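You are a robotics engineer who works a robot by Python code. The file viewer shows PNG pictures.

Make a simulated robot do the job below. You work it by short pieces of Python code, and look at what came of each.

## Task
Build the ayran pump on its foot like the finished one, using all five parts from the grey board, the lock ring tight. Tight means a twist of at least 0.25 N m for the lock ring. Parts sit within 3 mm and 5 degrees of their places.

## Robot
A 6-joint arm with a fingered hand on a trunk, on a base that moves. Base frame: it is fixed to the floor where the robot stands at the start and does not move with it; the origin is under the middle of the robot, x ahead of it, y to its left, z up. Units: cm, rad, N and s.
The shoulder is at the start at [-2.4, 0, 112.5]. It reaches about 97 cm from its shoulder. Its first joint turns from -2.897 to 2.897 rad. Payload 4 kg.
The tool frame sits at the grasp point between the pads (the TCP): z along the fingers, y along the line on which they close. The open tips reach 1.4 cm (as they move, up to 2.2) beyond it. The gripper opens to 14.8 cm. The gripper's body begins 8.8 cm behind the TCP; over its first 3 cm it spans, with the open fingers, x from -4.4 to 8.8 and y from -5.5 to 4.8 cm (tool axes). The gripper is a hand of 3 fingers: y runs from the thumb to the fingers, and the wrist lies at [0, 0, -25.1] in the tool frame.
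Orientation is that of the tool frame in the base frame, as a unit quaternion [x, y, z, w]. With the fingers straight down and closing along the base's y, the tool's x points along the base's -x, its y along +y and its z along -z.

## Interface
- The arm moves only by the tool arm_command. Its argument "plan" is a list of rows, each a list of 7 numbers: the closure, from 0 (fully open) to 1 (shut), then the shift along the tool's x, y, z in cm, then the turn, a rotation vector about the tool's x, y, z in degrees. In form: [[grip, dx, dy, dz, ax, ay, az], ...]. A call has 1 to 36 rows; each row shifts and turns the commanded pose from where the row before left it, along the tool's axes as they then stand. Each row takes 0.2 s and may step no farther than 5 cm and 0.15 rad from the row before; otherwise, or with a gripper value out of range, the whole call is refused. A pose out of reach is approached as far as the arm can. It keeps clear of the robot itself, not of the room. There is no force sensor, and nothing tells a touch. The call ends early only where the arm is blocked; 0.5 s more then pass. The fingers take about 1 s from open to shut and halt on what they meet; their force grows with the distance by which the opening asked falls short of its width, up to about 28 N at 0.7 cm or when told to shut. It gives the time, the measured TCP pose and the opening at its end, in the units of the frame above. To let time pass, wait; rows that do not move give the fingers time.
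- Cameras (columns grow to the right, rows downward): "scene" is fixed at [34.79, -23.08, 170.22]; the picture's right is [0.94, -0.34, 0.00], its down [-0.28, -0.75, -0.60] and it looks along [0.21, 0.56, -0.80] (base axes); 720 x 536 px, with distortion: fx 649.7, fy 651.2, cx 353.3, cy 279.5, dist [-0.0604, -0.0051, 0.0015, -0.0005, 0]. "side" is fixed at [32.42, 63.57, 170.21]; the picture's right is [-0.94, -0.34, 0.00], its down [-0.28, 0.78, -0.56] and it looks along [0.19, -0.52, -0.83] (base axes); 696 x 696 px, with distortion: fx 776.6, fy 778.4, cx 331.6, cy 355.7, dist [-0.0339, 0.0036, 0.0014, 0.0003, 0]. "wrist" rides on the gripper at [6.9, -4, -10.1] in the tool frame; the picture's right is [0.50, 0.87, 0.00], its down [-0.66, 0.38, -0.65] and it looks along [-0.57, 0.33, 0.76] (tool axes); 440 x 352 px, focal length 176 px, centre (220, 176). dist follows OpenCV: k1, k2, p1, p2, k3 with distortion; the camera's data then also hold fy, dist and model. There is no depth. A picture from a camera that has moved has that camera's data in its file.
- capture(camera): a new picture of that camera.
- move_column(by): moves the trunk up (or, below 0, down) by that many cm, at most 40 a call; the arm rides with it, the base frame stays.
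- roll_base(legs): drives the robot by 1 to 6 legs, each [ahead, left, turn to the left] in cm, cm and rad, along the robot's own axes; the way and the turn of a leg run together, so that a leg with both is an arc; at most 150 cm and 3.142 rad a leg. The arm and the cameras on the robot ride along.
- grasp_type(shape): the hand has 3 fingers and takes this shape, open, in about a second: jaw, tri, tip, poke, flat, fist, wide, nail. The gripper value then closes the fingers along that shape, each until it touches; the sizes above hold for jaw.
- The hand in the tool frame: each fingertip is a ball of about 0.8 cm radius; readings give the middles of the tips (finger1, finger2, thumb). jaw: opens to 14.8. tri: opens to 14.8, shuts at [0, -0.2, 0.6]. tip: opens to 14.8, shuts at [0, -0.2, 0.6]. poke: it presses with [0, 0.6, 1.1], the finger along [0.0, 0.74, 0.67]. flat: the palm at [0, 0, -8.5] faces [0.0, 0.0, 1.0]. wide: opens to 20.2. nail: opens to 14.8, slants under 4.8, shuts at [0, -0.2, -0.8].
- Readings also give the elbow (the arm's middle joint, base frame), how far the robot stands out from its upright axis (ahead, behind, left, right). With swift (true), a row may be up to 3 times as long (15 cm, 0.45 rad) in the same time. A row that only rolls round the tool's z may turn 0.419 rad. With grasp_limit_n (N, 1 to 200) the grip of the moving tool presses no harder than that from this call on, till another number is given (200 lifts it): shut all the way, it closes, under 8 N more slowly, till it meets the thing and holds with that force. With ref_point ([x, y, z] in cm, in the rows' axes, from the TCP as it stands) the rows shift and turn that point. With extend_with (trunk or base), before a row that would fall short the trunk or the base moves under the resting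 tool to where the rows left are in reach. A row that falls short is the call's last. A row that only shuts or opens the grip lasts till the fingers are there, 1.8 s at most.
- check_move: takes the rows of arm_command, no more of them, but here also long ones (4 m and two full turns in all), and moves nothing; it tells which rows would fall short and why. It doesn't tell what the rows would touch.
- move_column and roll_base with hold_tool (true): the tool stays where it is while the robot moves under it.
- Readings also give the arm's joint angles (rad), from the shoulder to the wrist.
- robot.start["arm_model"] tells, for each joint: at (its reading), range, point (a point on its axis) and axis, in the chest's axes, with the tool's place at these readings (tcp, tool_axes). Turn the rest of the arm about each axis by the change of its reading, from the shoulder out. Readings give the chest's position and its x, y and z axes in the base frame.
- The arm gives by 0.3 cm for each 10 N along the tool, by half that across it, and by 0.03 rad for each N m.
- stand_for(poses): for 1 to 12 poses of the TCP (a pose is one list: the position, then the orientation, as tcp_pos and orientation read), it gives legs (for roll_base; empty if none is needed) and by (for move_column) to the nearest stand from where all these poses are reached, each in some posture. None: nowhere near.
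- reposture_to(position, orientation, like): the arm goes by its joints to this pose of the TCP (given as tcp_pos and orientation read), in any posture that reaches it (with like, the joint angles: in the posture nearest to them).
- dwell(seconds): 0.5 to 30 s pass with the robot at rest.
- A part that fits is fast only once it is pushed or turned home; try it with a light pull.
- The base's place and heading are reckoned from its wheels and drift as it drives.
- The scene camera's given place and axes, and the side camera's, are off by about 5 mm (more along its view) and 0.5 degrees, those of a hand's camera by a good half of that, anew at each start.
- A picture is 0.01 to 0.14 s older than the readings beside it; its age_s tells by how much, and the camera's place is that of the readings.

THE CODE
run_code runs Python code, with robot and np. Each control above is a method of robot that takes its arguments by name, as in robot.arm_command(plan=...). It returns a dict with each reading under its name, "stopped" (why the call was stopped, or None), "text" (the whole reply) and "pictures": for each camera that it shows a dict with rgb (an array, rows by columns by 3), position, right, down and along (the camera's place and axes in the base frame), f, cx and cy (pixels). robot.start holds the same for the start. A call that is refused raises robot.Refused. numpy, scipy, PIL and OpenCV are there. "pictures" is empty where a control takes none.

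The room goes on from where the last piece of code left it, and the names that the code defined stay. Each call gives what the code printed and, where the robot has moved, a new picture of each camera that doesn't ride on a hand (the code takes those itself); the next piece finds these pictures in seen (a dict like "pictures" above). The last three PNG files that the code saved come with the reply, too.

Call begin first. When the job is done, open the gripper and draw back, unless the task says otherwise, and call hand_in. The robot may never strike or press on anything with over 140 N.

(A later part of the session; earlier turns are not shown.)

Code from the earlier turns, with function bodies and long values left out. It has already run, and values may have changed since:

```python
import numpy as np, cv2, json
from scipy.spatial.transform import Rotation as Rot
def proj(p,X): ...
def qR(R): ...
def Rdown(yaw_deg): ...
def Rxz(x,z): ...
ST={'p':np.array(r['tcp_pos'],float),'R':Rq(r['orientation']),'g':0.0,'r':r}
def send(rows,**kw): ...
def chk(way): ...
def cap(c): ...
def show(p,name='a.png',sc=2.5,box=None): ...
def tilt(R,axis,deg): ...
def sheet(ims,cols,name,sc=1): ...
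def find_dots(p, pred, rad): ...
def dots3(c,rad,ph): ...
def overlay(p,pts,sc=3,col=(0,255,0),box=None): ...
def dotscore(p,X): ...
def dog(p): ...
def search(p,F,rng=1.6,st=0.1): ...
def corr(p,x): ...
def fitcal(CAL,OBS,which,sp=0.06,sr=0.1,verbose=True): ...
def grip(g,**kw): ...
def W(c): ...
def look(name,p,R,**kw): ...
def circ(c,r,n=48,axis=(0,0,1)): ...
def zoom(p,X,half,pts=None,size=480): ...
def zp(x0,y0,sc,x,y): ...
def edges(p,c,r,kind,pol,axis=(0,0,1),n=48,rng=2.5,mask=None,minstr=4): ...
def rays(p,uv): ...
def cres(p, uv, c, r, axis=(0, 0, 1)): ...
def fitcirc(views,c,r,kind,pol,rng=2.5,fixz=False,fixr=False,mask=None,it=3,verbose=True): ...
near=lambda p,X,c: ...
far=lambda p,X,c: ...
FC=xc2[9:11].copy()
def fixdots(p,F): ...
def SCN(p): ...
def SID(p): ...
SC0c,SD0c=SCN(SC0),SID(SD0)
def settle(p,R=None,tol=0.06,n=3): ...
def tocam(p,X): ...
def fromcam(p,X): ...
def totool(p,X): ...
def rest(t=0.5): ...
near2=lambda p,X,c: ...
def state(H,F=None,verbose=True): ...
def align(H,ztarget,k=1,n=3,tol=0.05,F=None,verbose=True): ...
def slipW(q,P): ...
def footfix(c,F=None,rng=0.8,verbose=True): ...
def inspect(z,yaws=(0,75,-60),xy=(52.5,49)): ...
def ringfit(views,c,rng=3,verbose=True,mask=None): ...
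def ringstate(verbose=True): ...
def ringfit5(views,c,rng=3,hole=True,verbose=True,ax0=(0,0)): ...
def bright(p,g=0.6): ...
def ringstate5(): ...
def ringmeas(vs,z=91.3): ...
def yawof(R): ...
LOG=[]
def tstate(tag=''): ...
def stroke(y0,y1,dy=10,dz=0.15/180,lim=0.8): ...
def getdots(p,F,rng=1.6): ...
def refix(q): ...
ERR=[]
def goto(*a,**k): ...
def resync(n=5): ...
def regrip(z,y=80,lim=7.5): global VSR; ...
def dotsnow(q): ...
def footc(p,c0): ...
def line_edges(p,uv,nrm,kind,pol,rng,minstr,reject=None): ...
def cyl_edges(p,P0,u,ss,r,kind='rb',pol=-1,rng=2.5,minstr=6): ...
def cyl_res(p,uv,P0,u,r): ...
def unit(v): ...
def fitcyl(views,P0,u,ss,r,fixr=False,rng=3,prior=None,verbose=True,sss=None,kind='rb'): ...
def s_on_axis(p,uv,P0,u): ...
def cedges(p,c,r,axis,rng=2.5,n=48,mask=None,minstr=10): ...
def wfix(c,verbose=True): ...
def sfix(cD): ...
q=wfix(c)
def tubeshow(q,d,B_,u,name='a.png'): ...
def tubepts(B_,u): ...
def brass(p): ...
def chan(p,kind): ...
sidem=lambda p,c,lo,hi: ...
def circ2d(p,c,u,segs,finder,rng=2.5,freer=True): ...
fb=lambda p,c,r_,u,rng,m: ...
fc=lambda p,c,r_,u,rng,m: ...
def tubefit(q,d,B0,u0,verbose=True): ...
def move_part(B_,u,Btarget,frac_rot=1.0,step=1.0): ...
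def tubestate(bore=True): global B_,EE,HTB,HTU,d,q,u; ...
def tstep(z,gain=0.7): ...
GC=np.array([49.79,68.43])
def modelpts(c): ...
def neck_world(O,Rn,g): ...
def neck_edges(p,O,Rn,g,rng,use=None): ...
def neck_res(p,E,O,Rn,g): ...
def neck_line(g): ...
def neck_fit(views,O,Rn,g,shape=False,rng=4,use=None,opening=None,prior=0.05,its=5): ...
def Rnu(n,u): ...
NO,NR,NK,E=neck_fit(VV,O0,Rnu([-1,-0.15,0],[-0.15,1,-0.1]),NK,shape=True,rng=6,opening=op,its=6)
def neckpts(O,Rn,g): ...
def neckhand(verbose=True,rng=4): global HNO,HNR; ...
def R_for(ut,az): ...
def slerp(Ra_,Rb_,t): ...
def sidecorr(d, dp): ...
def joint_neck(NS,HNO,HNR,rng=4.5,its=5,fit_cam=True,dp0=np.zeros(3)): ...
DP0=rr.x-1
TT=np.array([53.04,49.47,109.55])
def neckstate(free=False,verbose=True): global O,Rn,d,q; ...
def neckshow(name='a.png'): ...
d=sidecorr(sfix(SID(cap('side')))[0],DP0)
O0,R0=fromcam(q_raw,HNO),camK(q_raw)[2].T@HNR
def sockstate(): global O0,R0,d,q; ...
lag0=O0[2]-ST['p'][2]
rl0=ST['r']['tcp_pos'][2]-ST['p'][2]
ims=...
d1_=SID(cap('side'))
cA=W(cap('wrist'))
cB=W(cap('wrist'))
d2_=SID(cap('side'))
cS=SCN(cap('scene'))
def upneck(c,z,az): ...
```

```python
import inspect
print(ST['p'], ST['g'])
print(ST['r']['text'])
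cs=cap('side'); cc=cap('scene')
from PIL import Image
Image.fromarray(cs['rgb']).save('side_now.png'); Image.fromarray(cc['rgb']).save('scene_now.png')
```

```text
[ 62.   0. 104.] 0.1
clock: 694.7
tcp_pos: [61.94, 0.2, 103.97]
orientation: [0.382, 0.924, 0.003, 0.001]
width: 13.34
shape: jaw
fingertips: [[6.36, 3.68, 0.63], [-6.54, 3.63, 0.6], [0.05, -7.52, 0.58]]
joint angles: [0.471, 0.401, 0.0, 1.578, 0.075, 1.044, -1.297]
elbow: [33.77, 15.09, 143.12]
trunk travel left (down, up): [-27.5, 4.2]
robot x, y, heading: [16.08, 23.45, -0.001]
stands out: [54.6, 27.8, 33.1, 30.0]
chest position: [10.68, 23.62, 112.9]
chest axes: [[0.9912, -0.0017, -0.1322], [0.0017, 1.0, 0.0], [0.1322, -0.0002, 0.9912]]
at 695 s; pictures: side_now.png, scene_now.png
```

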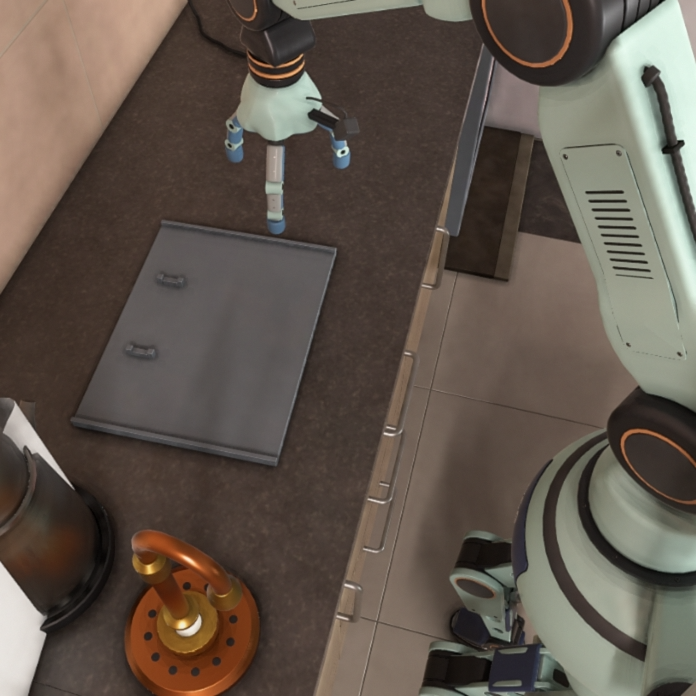

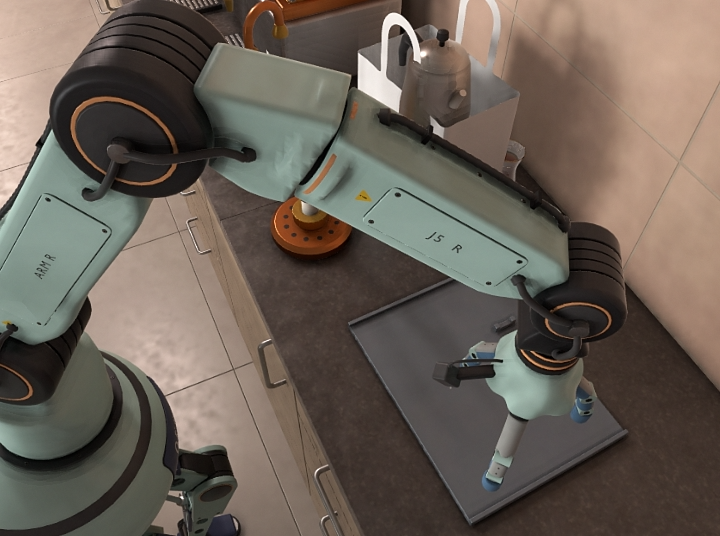

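```python
R1=Rdown(40)
a=np.radians(70); ax=np.array([np.sin(a),-np.cos(a),0.])   # turn about this lifts the fingers toward azimuth 70
R2=Rot.from_rotvec(ax*np.radians(45)).as_matrix()@R1
print('tool z',R2[:,2],'cam along',R2@np.array([-0.57,0.33,0.76]))
chk([((56,10,112),R1),((56,16,116),R2)])
```

```text
tool z [ 0.242  0.664 -0.707] cam along [ 0.342  0.943 -0.072]
would fall short: row 2 (row 2: joint 6 at its end (1 is at the shoulder); short by 2.4 cm and 0.297 rad; another posture of the arm reaches the last pose; with extend_with the robot looks for a place from which the rows are in reach)
fingertips at the last pose, as now bent (base frame): [[49.2, 16.1, 113.0], [57.9, 21.4, 120.9], [61.3, 11.7, 112.9]]
at 695 s; pictures: scene, side
```

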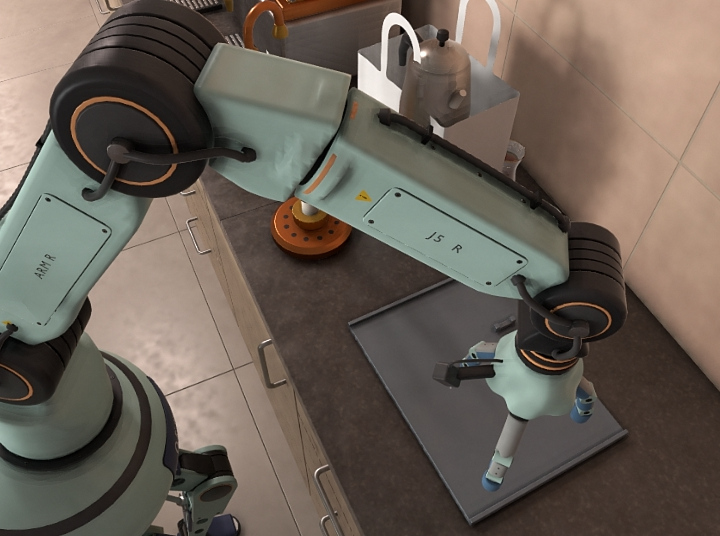

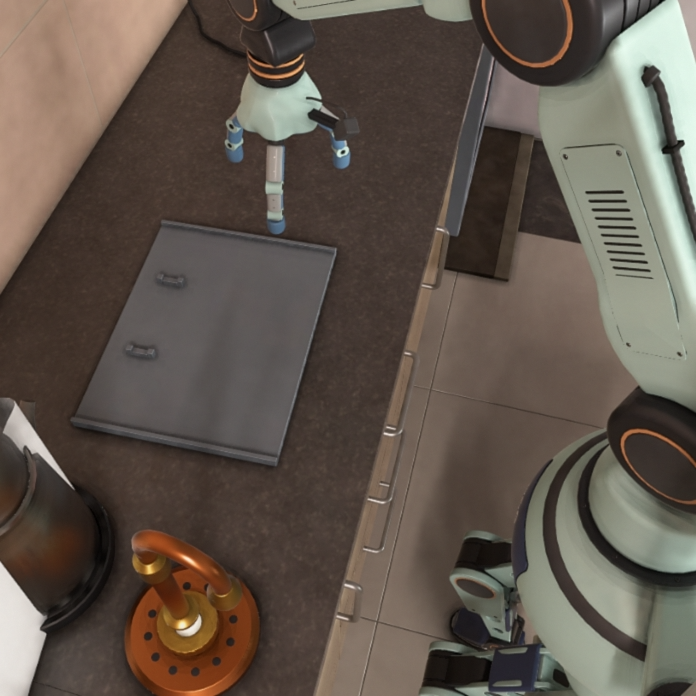

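```python
for deg in (20,25,30,35):
    R2=tilt(R1,ax,deg)
    print(deg); chk([((56,10,112),R1),((57,20,112),R2)])
print('over pump')
chk([((56,10,112),R1),((53,28,123),Rdown(86)),((53.04,49.47,123),Rdown(86)),((53.04,49.47,110),Rdown(86)),((53.04,49.47,110),Rdown(10)),((53.04,49.47,110),Rdown(-62)),((53.04,49.47,123),Rdown(-62))])
```

```text
20
every row is in reach
fingertips at the last pose, as now bent (base frame): [[49.8, 19.1, 110.2], [59.4, 26.8, 114.0], [61.9, 14.7, 110.1]]
25
every row is in reach
fingertips at the last pose, as now bent (base frame): [[49.8, 19.3, 109.9], [59.4, 26.6, 114.6], [62.0, 14.8, 109.9]]
30
every row is in reach
fingertips at the last pose, as now bent (base frame): [[49.9, 19.5, 109.6], [59.3, 26.4, 115.2], [62.0, 15.0, 109.6]]
35
would fall short: row 2 (row 2: joint 6 at its end (1 is at the shoulder); short by 0.9 cm and 0.07 rad; another posture of the arm reaches the last pose; with extend_with the robot looks for a place from which the rows are in reach)
fingertips at the last pose, as now bent (base frame): [[50.0, 19.7, 109.4], [59.2, 26.1, 115.8], [62.1, 15.2, 109.4]]
over pump
every row is in reach
fingertips at the last pose, as now bent (base frame): [[53.2, 56.9, 122.4], [59.2, 45.5, 122.4], [46.3, 45.9, 122.4]]
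at 695 s; pictures: scene, side
```

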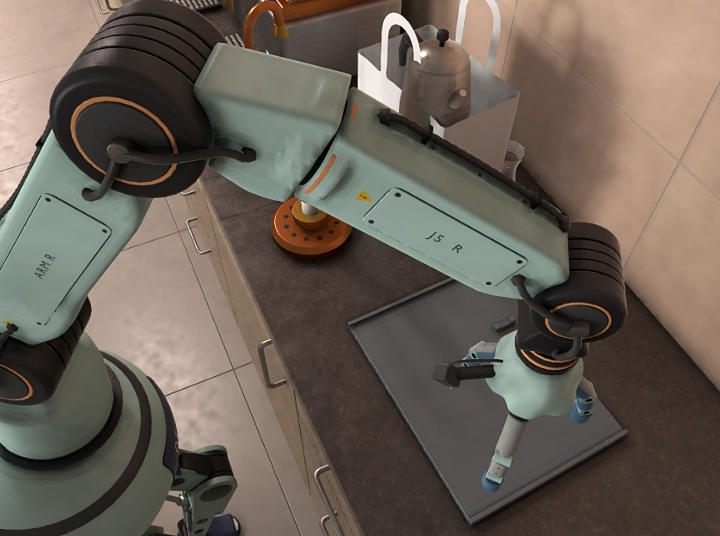

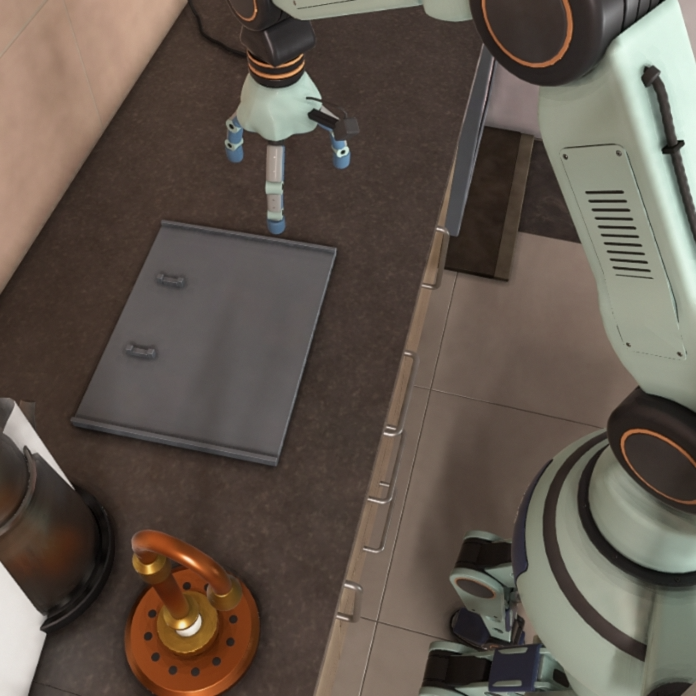

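```python
goto((56,10,112),R1,quiet=True)
goto((57,20,112),tilt(R1,ax,29))
rest()
cA=cap('wrist'); wA=W(cA)
P=np.array([[53.04,49.47,z] for z in np.arange(110,165,5)])
print(proj(wA,P))
Image.fromarray(overlay(wA,proj(wA,P),sc=2.5)).save('up.png')
```

```text
t 699.3 pos [ 56.96  19.94 112.05] err [-0.04 -0.06  0.05] rerr [-0.036  0.091  0.106] w 13.34 q [ 0.391  0.056  0.     1.943  0.623  1.129 -2.965] 
[[282.854 206.053]
 [285.884 230.135]
 [289.213 256.603]
 [292.89  285.83 ]
 [296.971 318.272]
 [301.527 354.491]
 [306.646 395.185]
 [312.44  441.239]
 [319.05  493.788]
 [326.663 554.31 ]
 [335.526 624.766]]
at 700 s; pictures: scene, side, up.png
```

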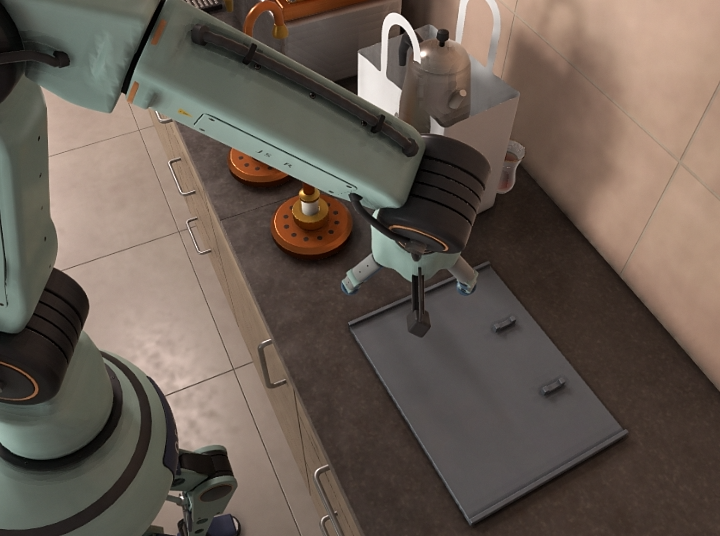

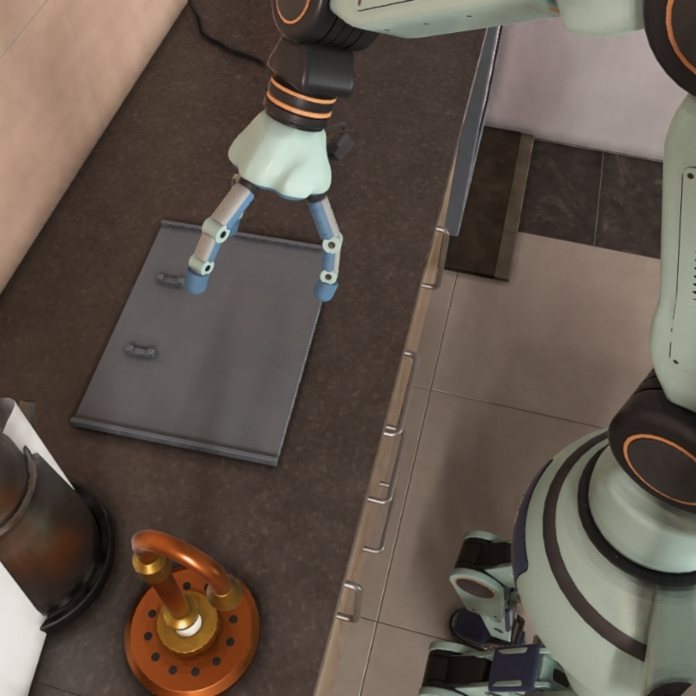

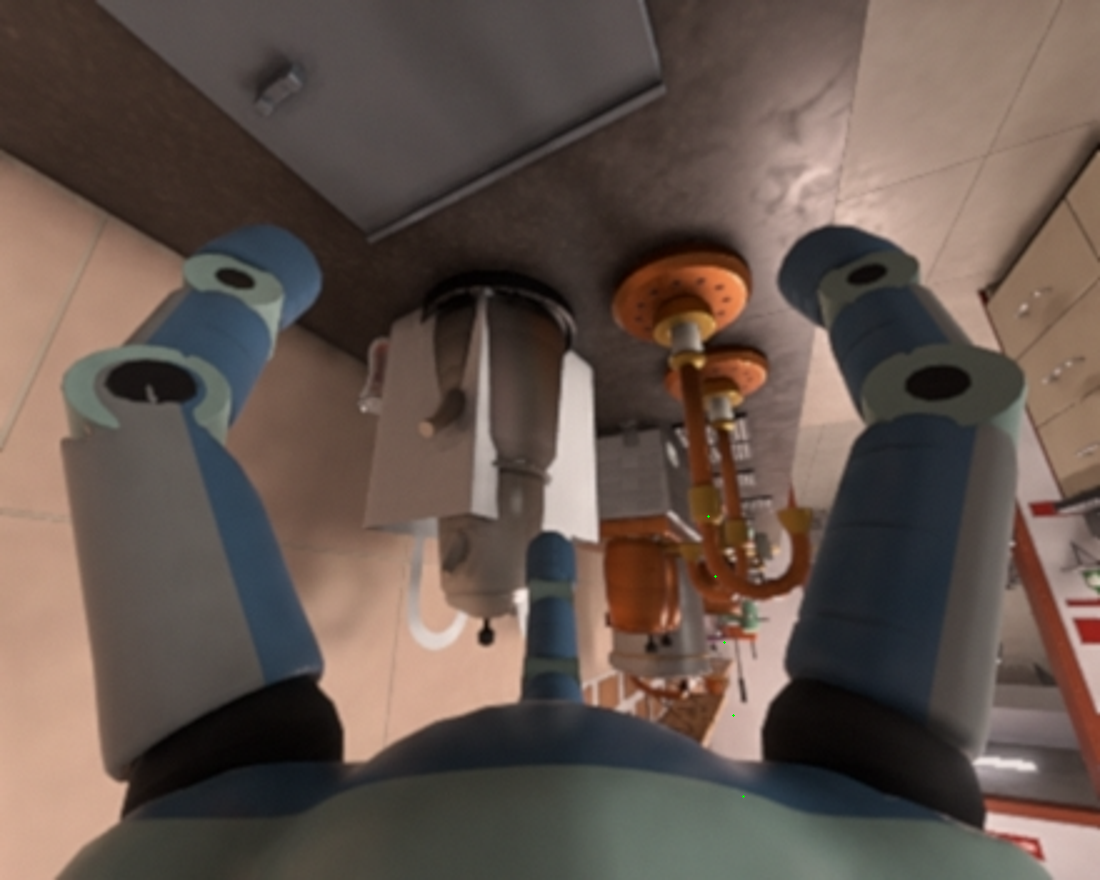

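```python
found=[]
def scan(name,v,d=0):
    if isinstance(v,dict) and 'rgb' in v and 'along' in v:
        if v['rgb'].shape[:2]==(352,440): found.append((name,v))
    elif d<2 and isinstance(v,(list,tuple)) and len(v)<200:
        for i,x in enumerate(v): scan(f'{name}[{i}]',x,d+1)
    elif d<2 and isinstance(v,dict) and len(v)<200:
        for k,x in v.items(): scan(f'{name}[{k}]',x,d+1)
for k,v in list(globals().items()):
    if not k.startswith('_') and k not in('found',): scan(k,v)
print(len(found))
seenids=set();good=[]
for n_,v in found:
    if id(v['rgb']) in seenids: continue
    seenids.add(id(v['rgb']))
    al=np.array(v['along']);
    if al[2]>-0.5:
        X=np.array([58,50,150.])-np.array(v['position']); d=X@al
        uv=(220+176*(X@np.array(v['right']))/d,176+176*(X@np.array(v['down']))/d)
        print(n_,np.round(v['position'],1),np.round(al,2),'d',round(d,1),np.round(uv)); good.append((n_,v))
```

```text
334
c [ 50.2  21.2 113.8] [ 0.5   0.8  -0.34] d 14.4 [ 589. -225.]
q [ 47.   38.3 118. ] [ 0.52  0.78 -0.36] d 3.1 [1905. -934.]
SV[f][0] [ 45.   35.5 106.8] [ 0.57  0.66 -0.49] d -4.2 [ -754. -1542.]
SV[f][1] [ 38.   44.2 103.4] [ 0.87  0.32 -0.37] d 2.0 [-1115.  4426.]
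SV[f][5] [ 53.3  35.1 101.9] [-0.11  0.94 -0.34] d -2.7 [  934. -2997.]
SV[f][8] [ 38.1  46.9 102.8] [ 0.94 -0.   -0.33] d 3.3 [ 381. 2923.]
NS[2][0] [ 54.8  21.7 116.2] [ 0.16  0.91 -0.39] d 13.1 [ 671. -169.]
NS[3][0] [ 44.8  28.5 117.7] [ 0.76  0.54 -0.36] d 10.0 [ 684. -343.]
NS[4][0] [ 48.1  30.  122.6] [ 0.53  0.76 -0.37] d 10.3 [ 660. -192.]
NS[6][0] [ 48.2  34.  122.5] [ 0.53  0.76 -0.37] d 7.1 [ 874. -298.]
q_raw [ 47.1  38.4 120.8] [ 0.52  0.77 -0.37] d 3.9 [1482. -641.]
cA [ 52.8   8.8 117. ] [ 0.32  0.88 -0.34] d 26.6 [280. 473.]
cB [ 51.3  24.5 108.3] [ 0.33  0.89 -0.32] d 11.3 [ 562. -490.]
at 700 s; pictures: none, as the robot has not moved
```

```python
sel=[v for n_,v in good if n_ in('c','NS[2][0]','NS[4][0]','SV[f][8]','cB','NS[3][0]')]
sheet([v['rgb'] for v in sel],3,'old.png',1.2)
```

```text
at 700 s; pictures: old.png
```

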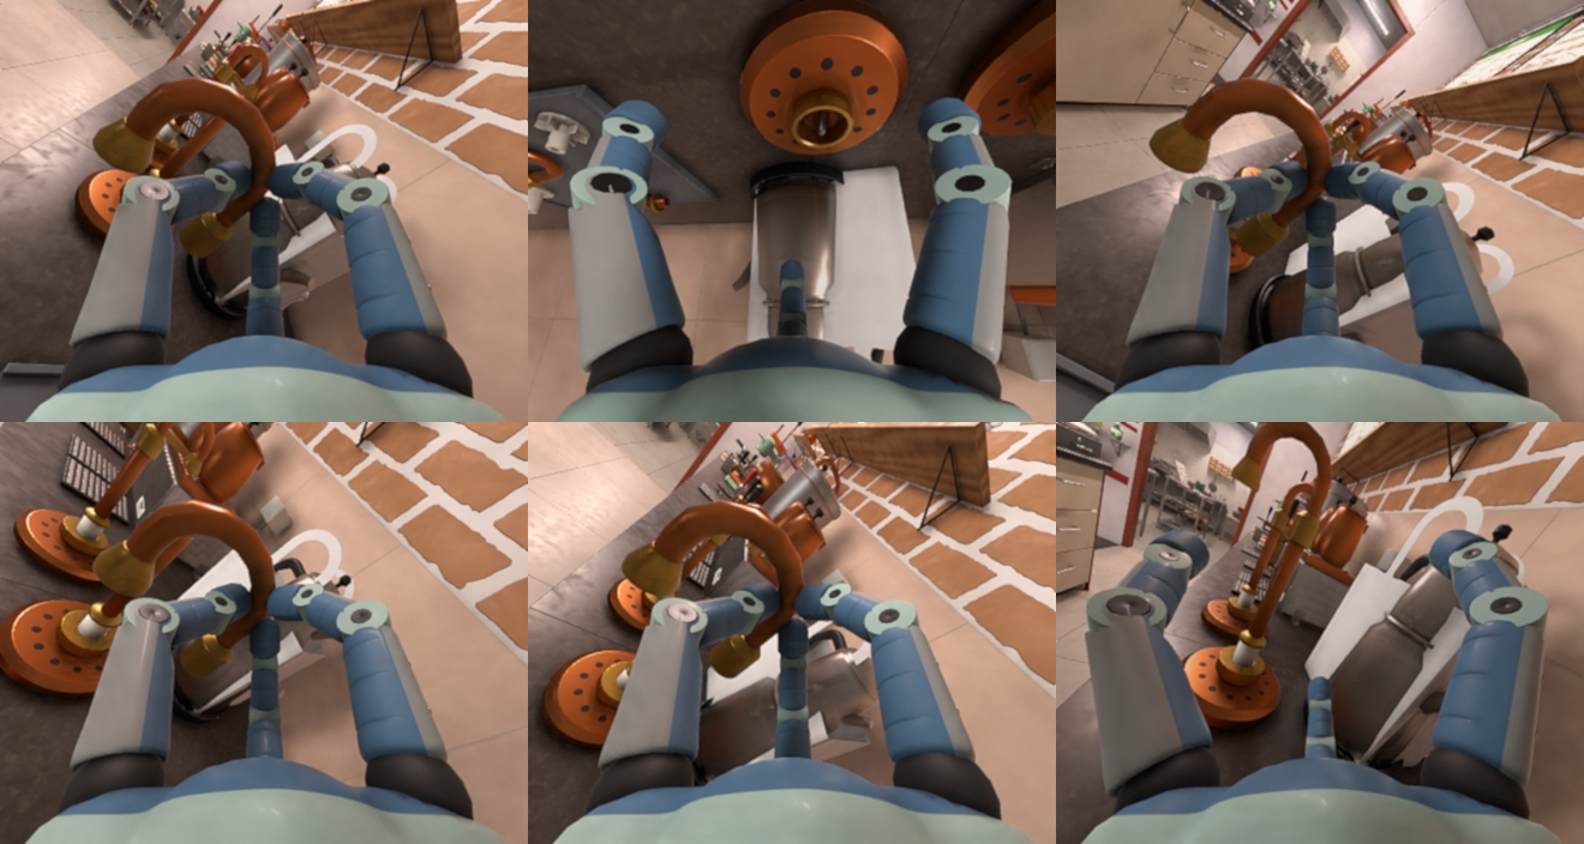

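```python
goto((55,24,123),Rdown(40),quiet=True)
grip(0.6)
goto((53.04,49.47,123),Rdown(60),quiet=True)
goto((53.04,49.47,123),Rdown(86))
rest()
c=cap('wrist'); w=W(c)
pts=neckpts(*upneck(TT[:2],107.65,176),NK)
Image.fromarray(overlay(w,proj(w,pts),sc=2.5)).save('w.png')
print(c['tips'],c['tcp'])
```

```text
t 707.0 pos [ 52.8   49.61 123.11] err [-0.24  0.14  0.11] rerr [0.006 0.162 0.273] w 6.02 q [-0.651  0.129  0.     1.44  -0.079  1.471 -2.423] 
[[ 3.16  1.93  0.53]
 [-3.2   1.84  0.45]
 [ 0.02 -3.79  0.51]] [ 52.8   49.61 123.11]
at 708 s; pictures: scene, side, w.png
```

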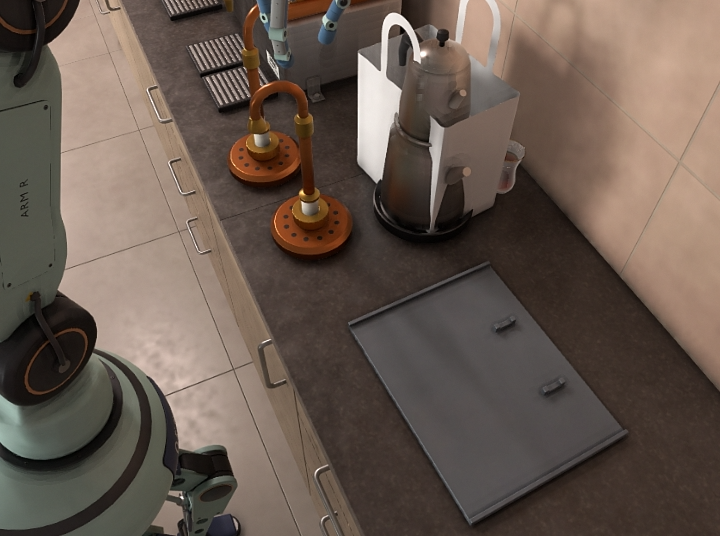

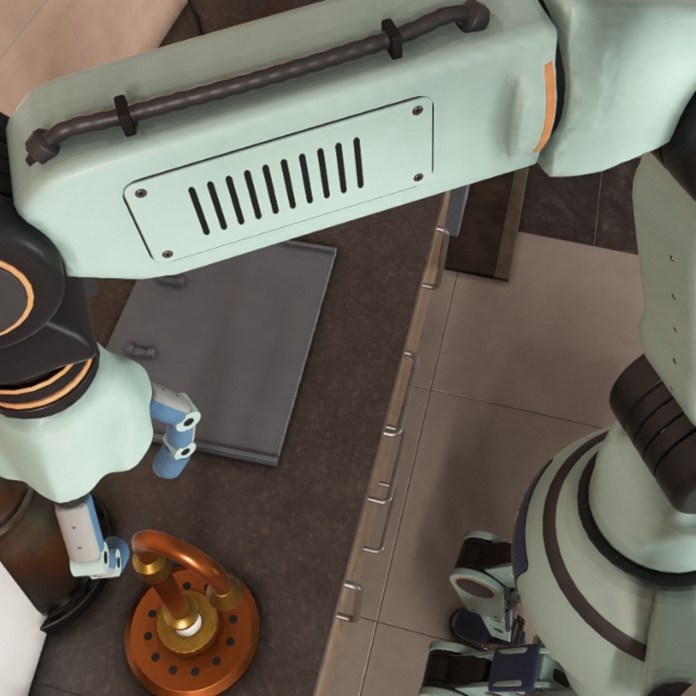

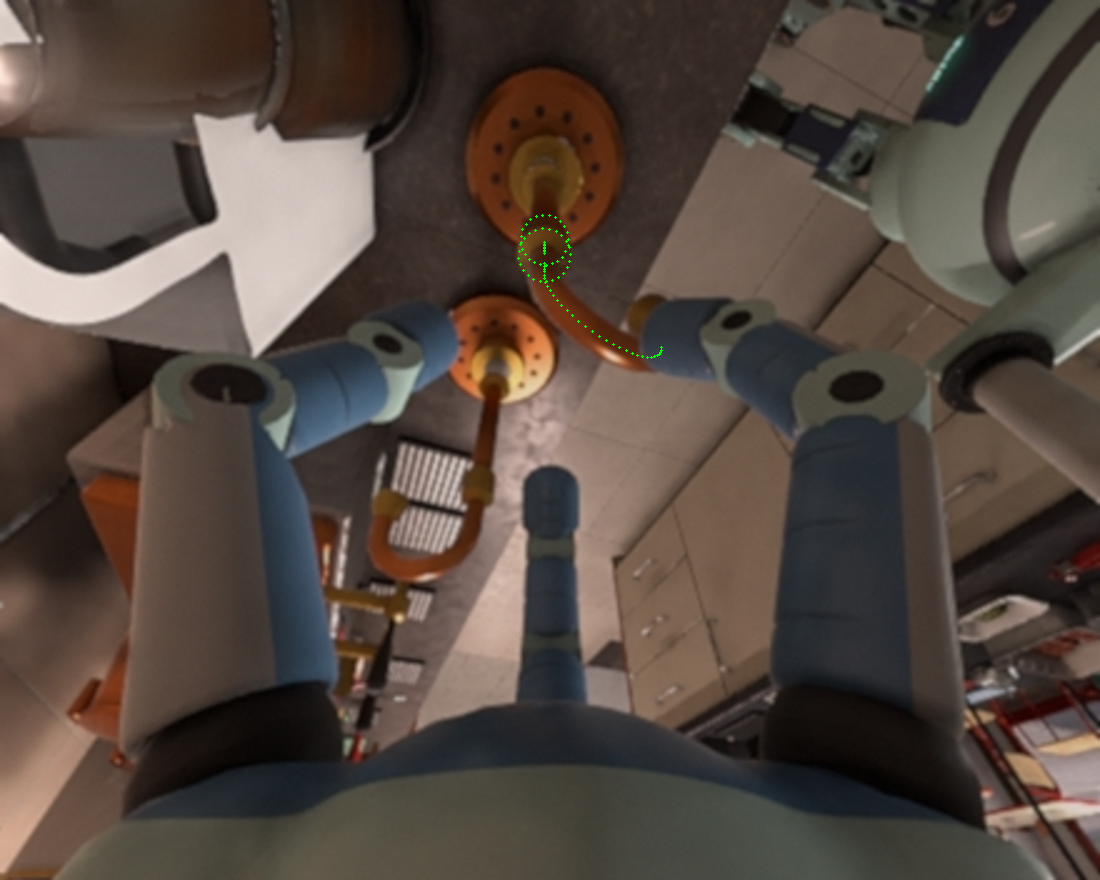

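```python
resync(1)
C=np.array([53.04,49.47])
goto((*C,118),Rdown(86),step=1.5)
goto((*C,114),Rdown(86),step=1.0)
rest()
c=cap('wrist'); w=W(c)
Image.fromarray(overlay(w,proj(w,pts),sc=2.5)).save('w.png')
print(c['tips'],c['tcp'])
```

```text
resync [-0.24  0.14  0.11] [0.006 0.162 0.273]
 t 708.7 pos [ 53.2   49.4  117.97] err [ 0.16 -0.07 -0.03] rerr [-0.168 -0.156 -0.374] w 6.02 q [-0.641  0.141  0.     1.573 -0.087  1.323 -2.41 ] 
 t 710.0 pos [ 53.18  49.38 113.83] err [ 0.14 -0.09 -0.17] rerr [-0.168 -0.156 -0.374] w 6.02 q [-0.632  0.161  0.     1.665 -0.089  1.211 -2.409] 
[[ 3.16  1.93  0.53]
 [-3.2   1.84  0.45]
 [ 0.02 -3.79  0.51]] [ 53.18  49.37 113.84]
at 710 s; pictures: scene, side, w.png
```

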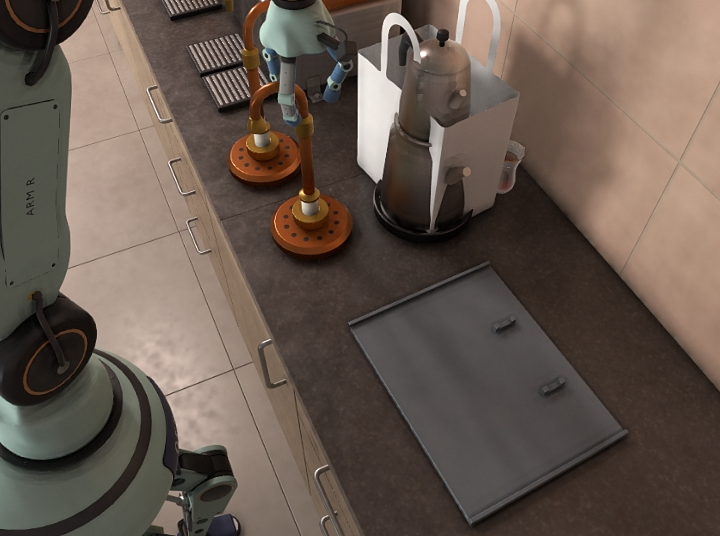

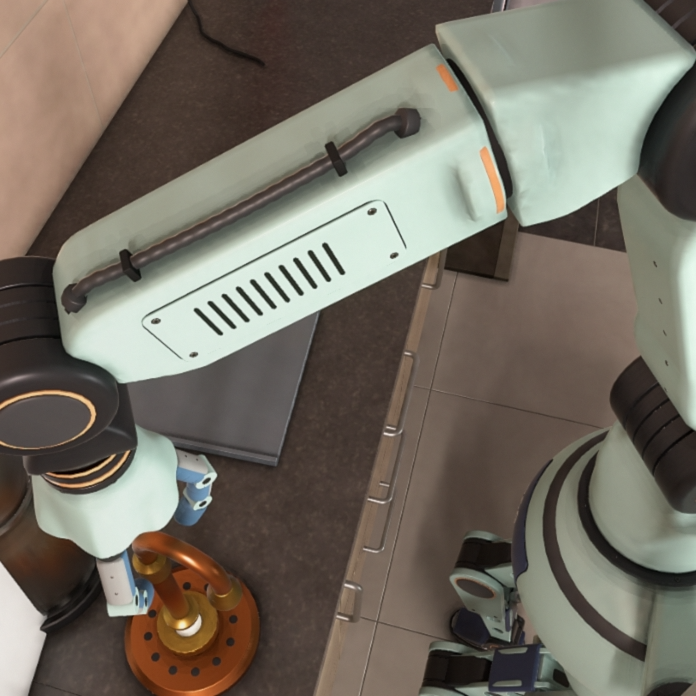

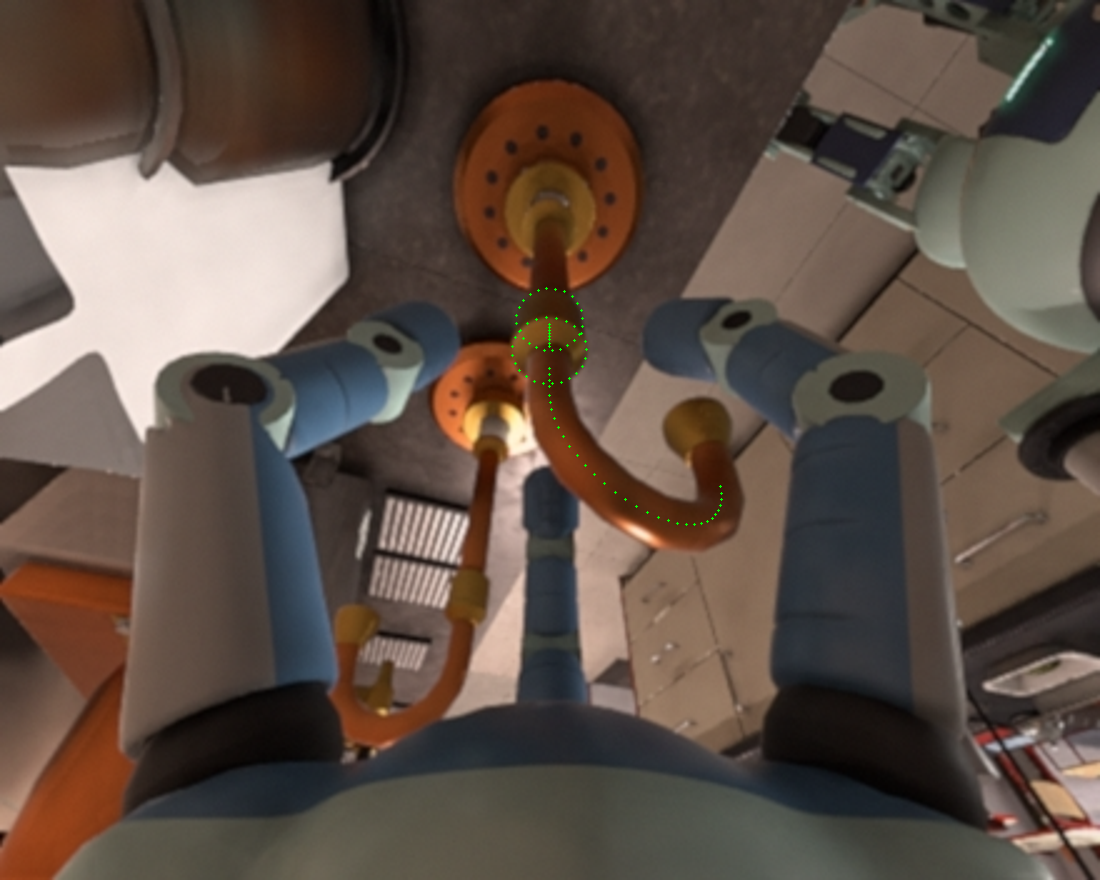

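```python
for z in (113.4,112.8,112.2,111.6):
    goto((*C,z),Rdown(86),step=1.0)
resync(6)
for z in (111.1,110.7,110.4,110.15):
    goto((*C,z),Rdown(86),step=1.0)
rest()
c=cap('wrist'); w=W(c)
Image.fromarray(overlay(w,proj(w,pts),sc=2.5)).save('w.png')
print(np.mean(ERR,0)); print(c['tips'],c['tcp'])
cG0=c; sG0=cap('side'); scG0=cap('scene')
```

```text
t 710.9 pos [ 53.12  49.4  113.19] err [ 0.08 -0.07 -0.21] rerr [-0.168 -0.156 -0.374] w 6.02 q [-0.63   0.164  0.     1.676 -0.089  1.197 -2.409] 
 t 711.5 pos [ 53.09  49.33 112.67] err [ 0.05 -0.14 -0.13] rerr [-0.168 -0.156 -0.374] w 6.02 q [-0.63   0.168  0.     1.689 -0.089  1.178 -2.407] 
 t 712.1 pos [ 53.12  49.33 112.13] err [ 0.08 -0.14 -0.07] rerr [-0.168 -0.156 -0.374] w 6.02 q [-0.63   0.173  0.     1.7   -0.091  1.162 -2.407] 
 t 712.8 pos [ 53.09  49.37 111.49] err [ 0.05 -0.1  -0.11] rerr [-0.168 -0.156 -0.374] w 6.02 q [-0.628  0.178  0.     1.71  -0.091  1.147 -2.407] 
resync [ 0.093 -0.102 -0.12 ] [-0.168 -0.156 -0.374]
 t 713.4 pos [ 53.09  49.56 111.06] err [ 0.05  0.09 -0.04] rerr [0.33  0.151 0.19 ] w 6.02 q [-0.623  0.18   0.     1.719 -0.077  1.133 -2.424] 
 t 714.0 pos [ 52.97  49.57 110.72] err [-0.07  0.1   0.02] rerr [0.408 0.067 0.19 ] w 6.02 q [-0.623  0.183  0.     1.724 -0.077  1.124 -2.424] 
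 t 714.4 pos [ 53.08  49.59 110.5 ] err [0.04 0.12 0.1 ] rerr [0.33  0.151 0.19 ] w 6.02 q [-0.623  0.185  0.     1.73  -0.079  1.117 -2.424] 
 t 715.1 pos [ 53.21  49.55 110.17] err [0.17 0.08 0.02] rerr [0.33  0.151 0.19 ] w 6.02 q [-0.621  0.188  0.     1.733 -0.079  1.11  -2.424] 
[0.048 0.098 0.025 0.006 0.002 0.003]
[[ 3.16  1.93  0.53]
 [-3.2   1.84  0.45]
 [ 0.02 -3.79  0.51]] [ 53.2   49.55 110.19]
at 716 s; pictures: scene, side, w.png
```

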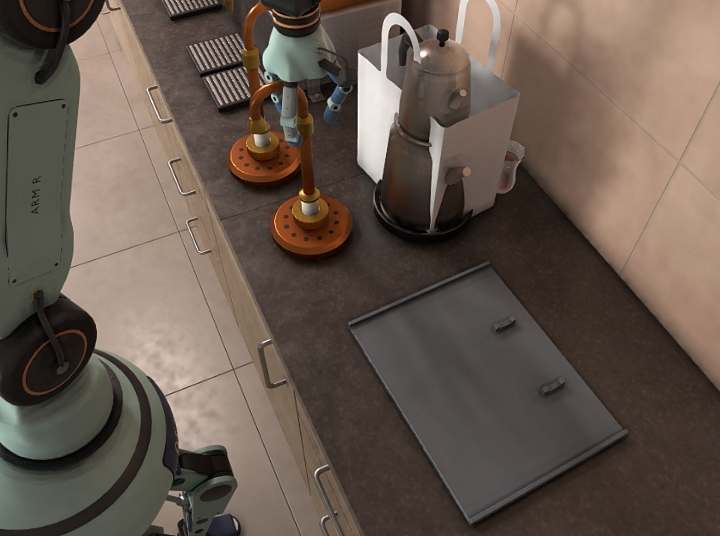

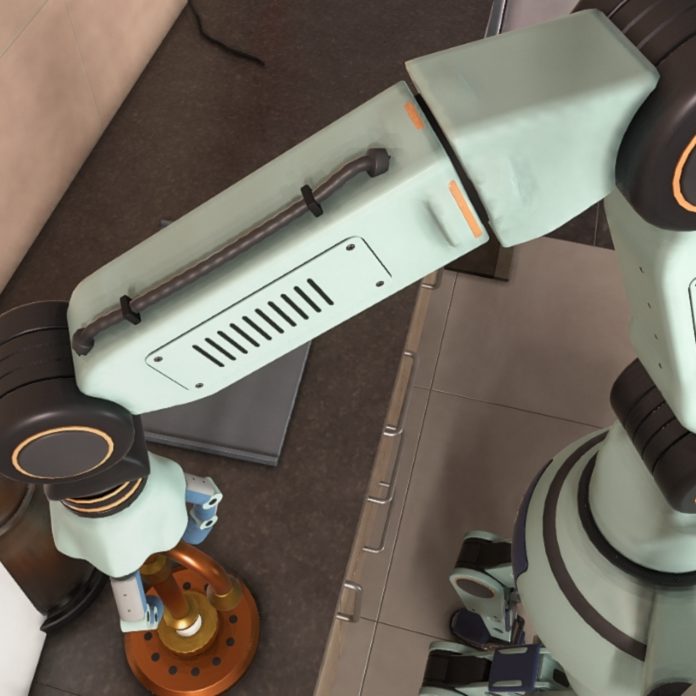

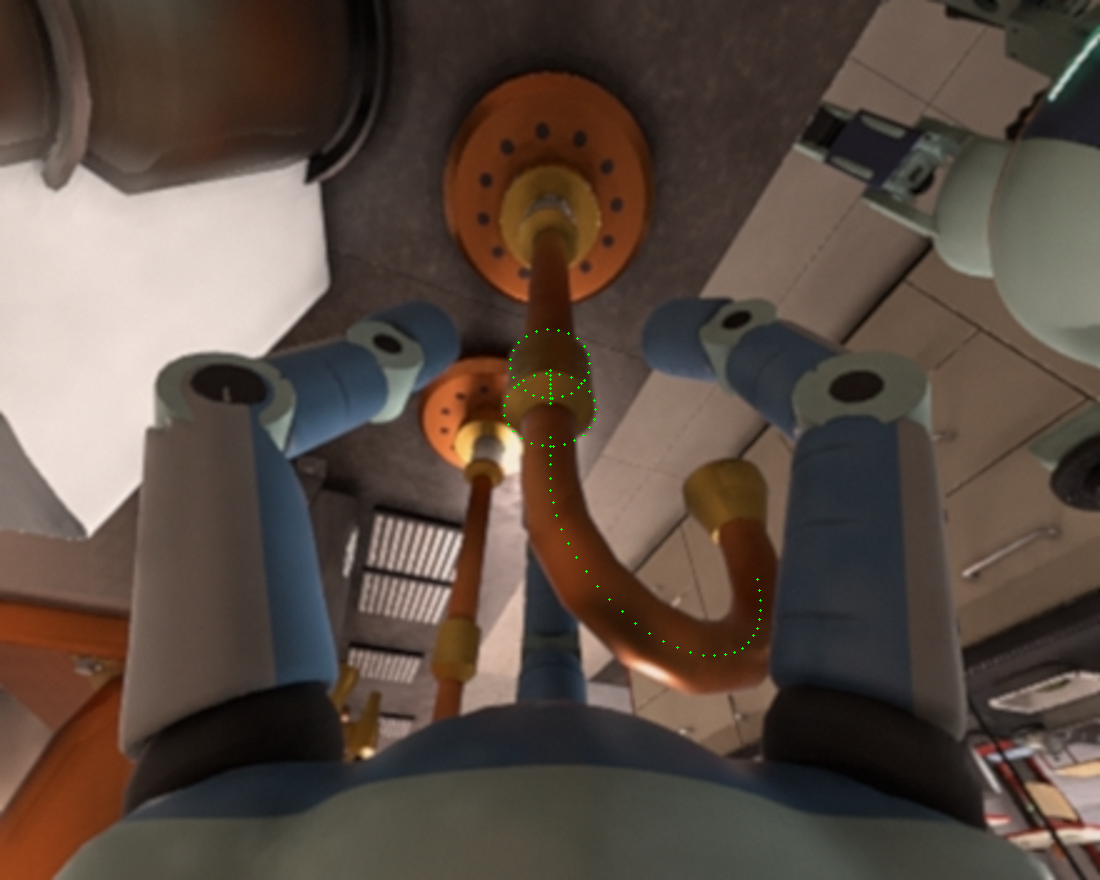

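```python
goto((53.01,49.42,109.8),Rdown(86),step=1.0)
r=grip(0.76); print(r['width'],r['fingertips'])
r=grip(1.0,grasp_limit_n=6); r=rest(1.0); print(r['width'],r['fingertips'],r['tcp_pos'])
c=cap('wrist'); w=W(c)
Image.fromarray(overlay(w,proj(w,pts),sc=2.5)).save('w.png')
cG1=c
```

```text
t 716.6 pos [ 53.02  49.36 109.88] err [ 0.01 -0.06  0.08] rerr [0.408 0.067 0.19 ] w 6.02 q [-0.62   0.188  0.     1.742 -0.079  1.101 -2.426] 
3.42 [[2.33, 1.34, 0.65], [-2.26, 1.3, 0.62], [-0.03, -2.58, 0.59]]
2.04 [[1.67, 0.91, 0.58], [-1.69, 1.03, 0.65], [0.08, -1.94, 0.6]] [53.06, 49.39, 109.89]
at 720 s; pictures: scene, side, w.png
```

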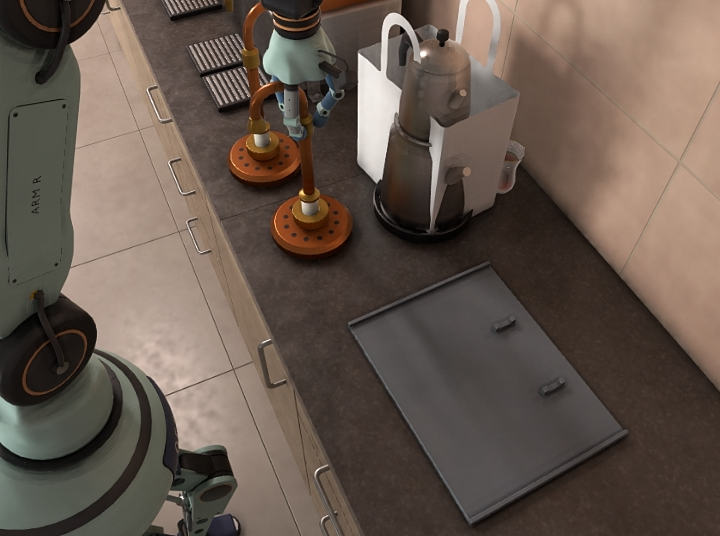

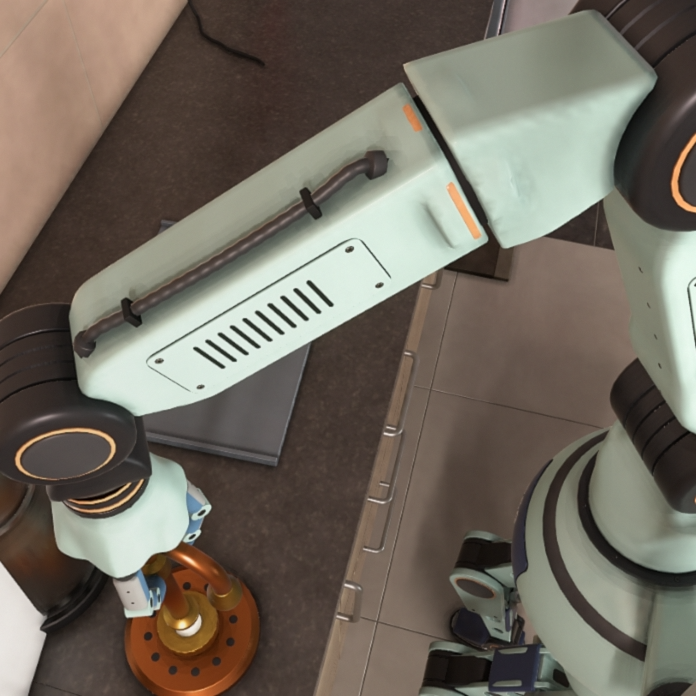

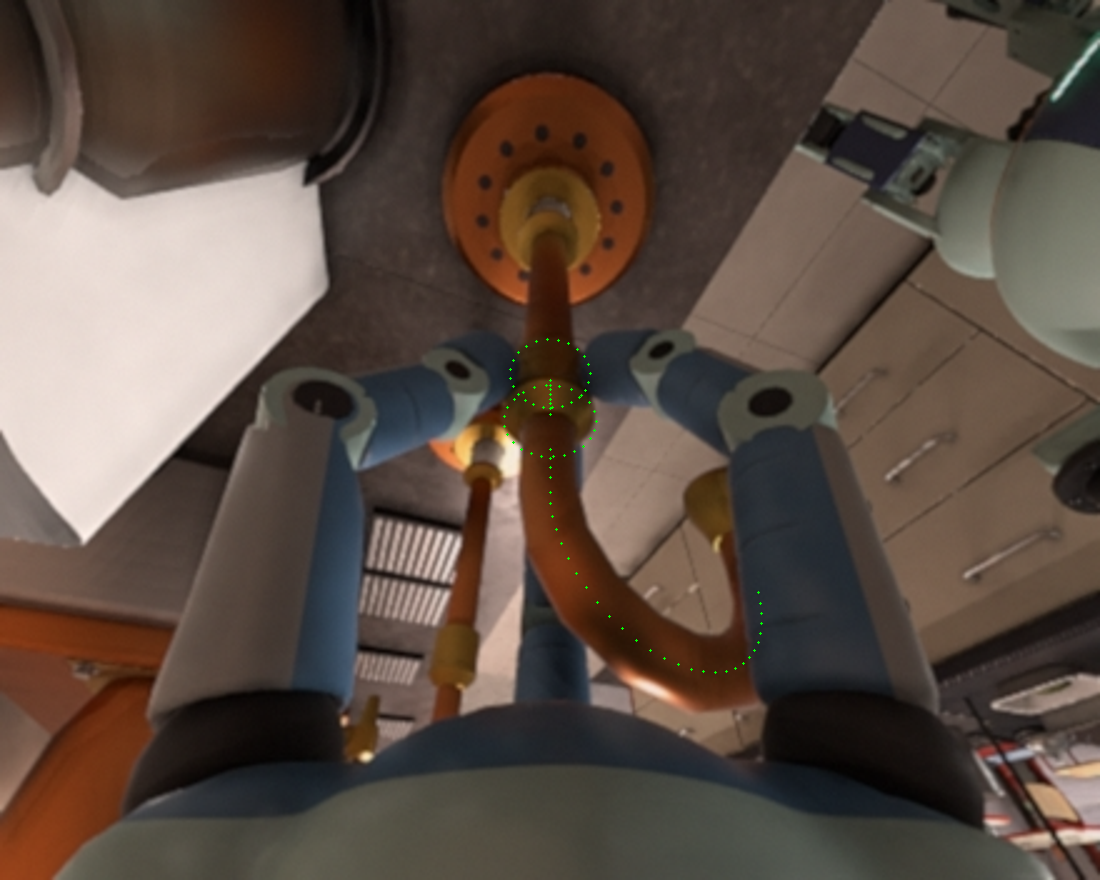

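```python
sG1=cap('side')
goto(None,Rdown(76),astep=0.05)
rest()
c=cap('wrist'); s=cap('side')
def pair(a,b,box,sc):
    A=np.array(Image.fromarray(a['rgb']).crop(box).resize((int((box[2]-box[0])*sc),int((box[3]-box[1])*sc)),Image.BICUBIC))
    B=np.array(Image.fromarray(b['rgb']).crop(box).resize((int((box[2]-box[0])*sc),int((box[3]-box[1])*sc)),Image.BICUBIC))
    return np.hstack([A,B])
Image.fromarray(pair(sG1,s,(100,526,280,696),4)).save('s.png')
Image.fromarray(pair(cG1,c,(140,10,340,300),3.5)).save('w.png')
```

```text
t 721.4 pos [ 53.03  49.37 109.86] err [ 0.02 -0.05  0.06] rerr [ 0.161 -0.02   0.192] w 2.04 q [-0.621  0.188  0.     1.742 -0.08   1.101 -2.251]
at 722 s; pictures: scene, side, s.png, w.png
```

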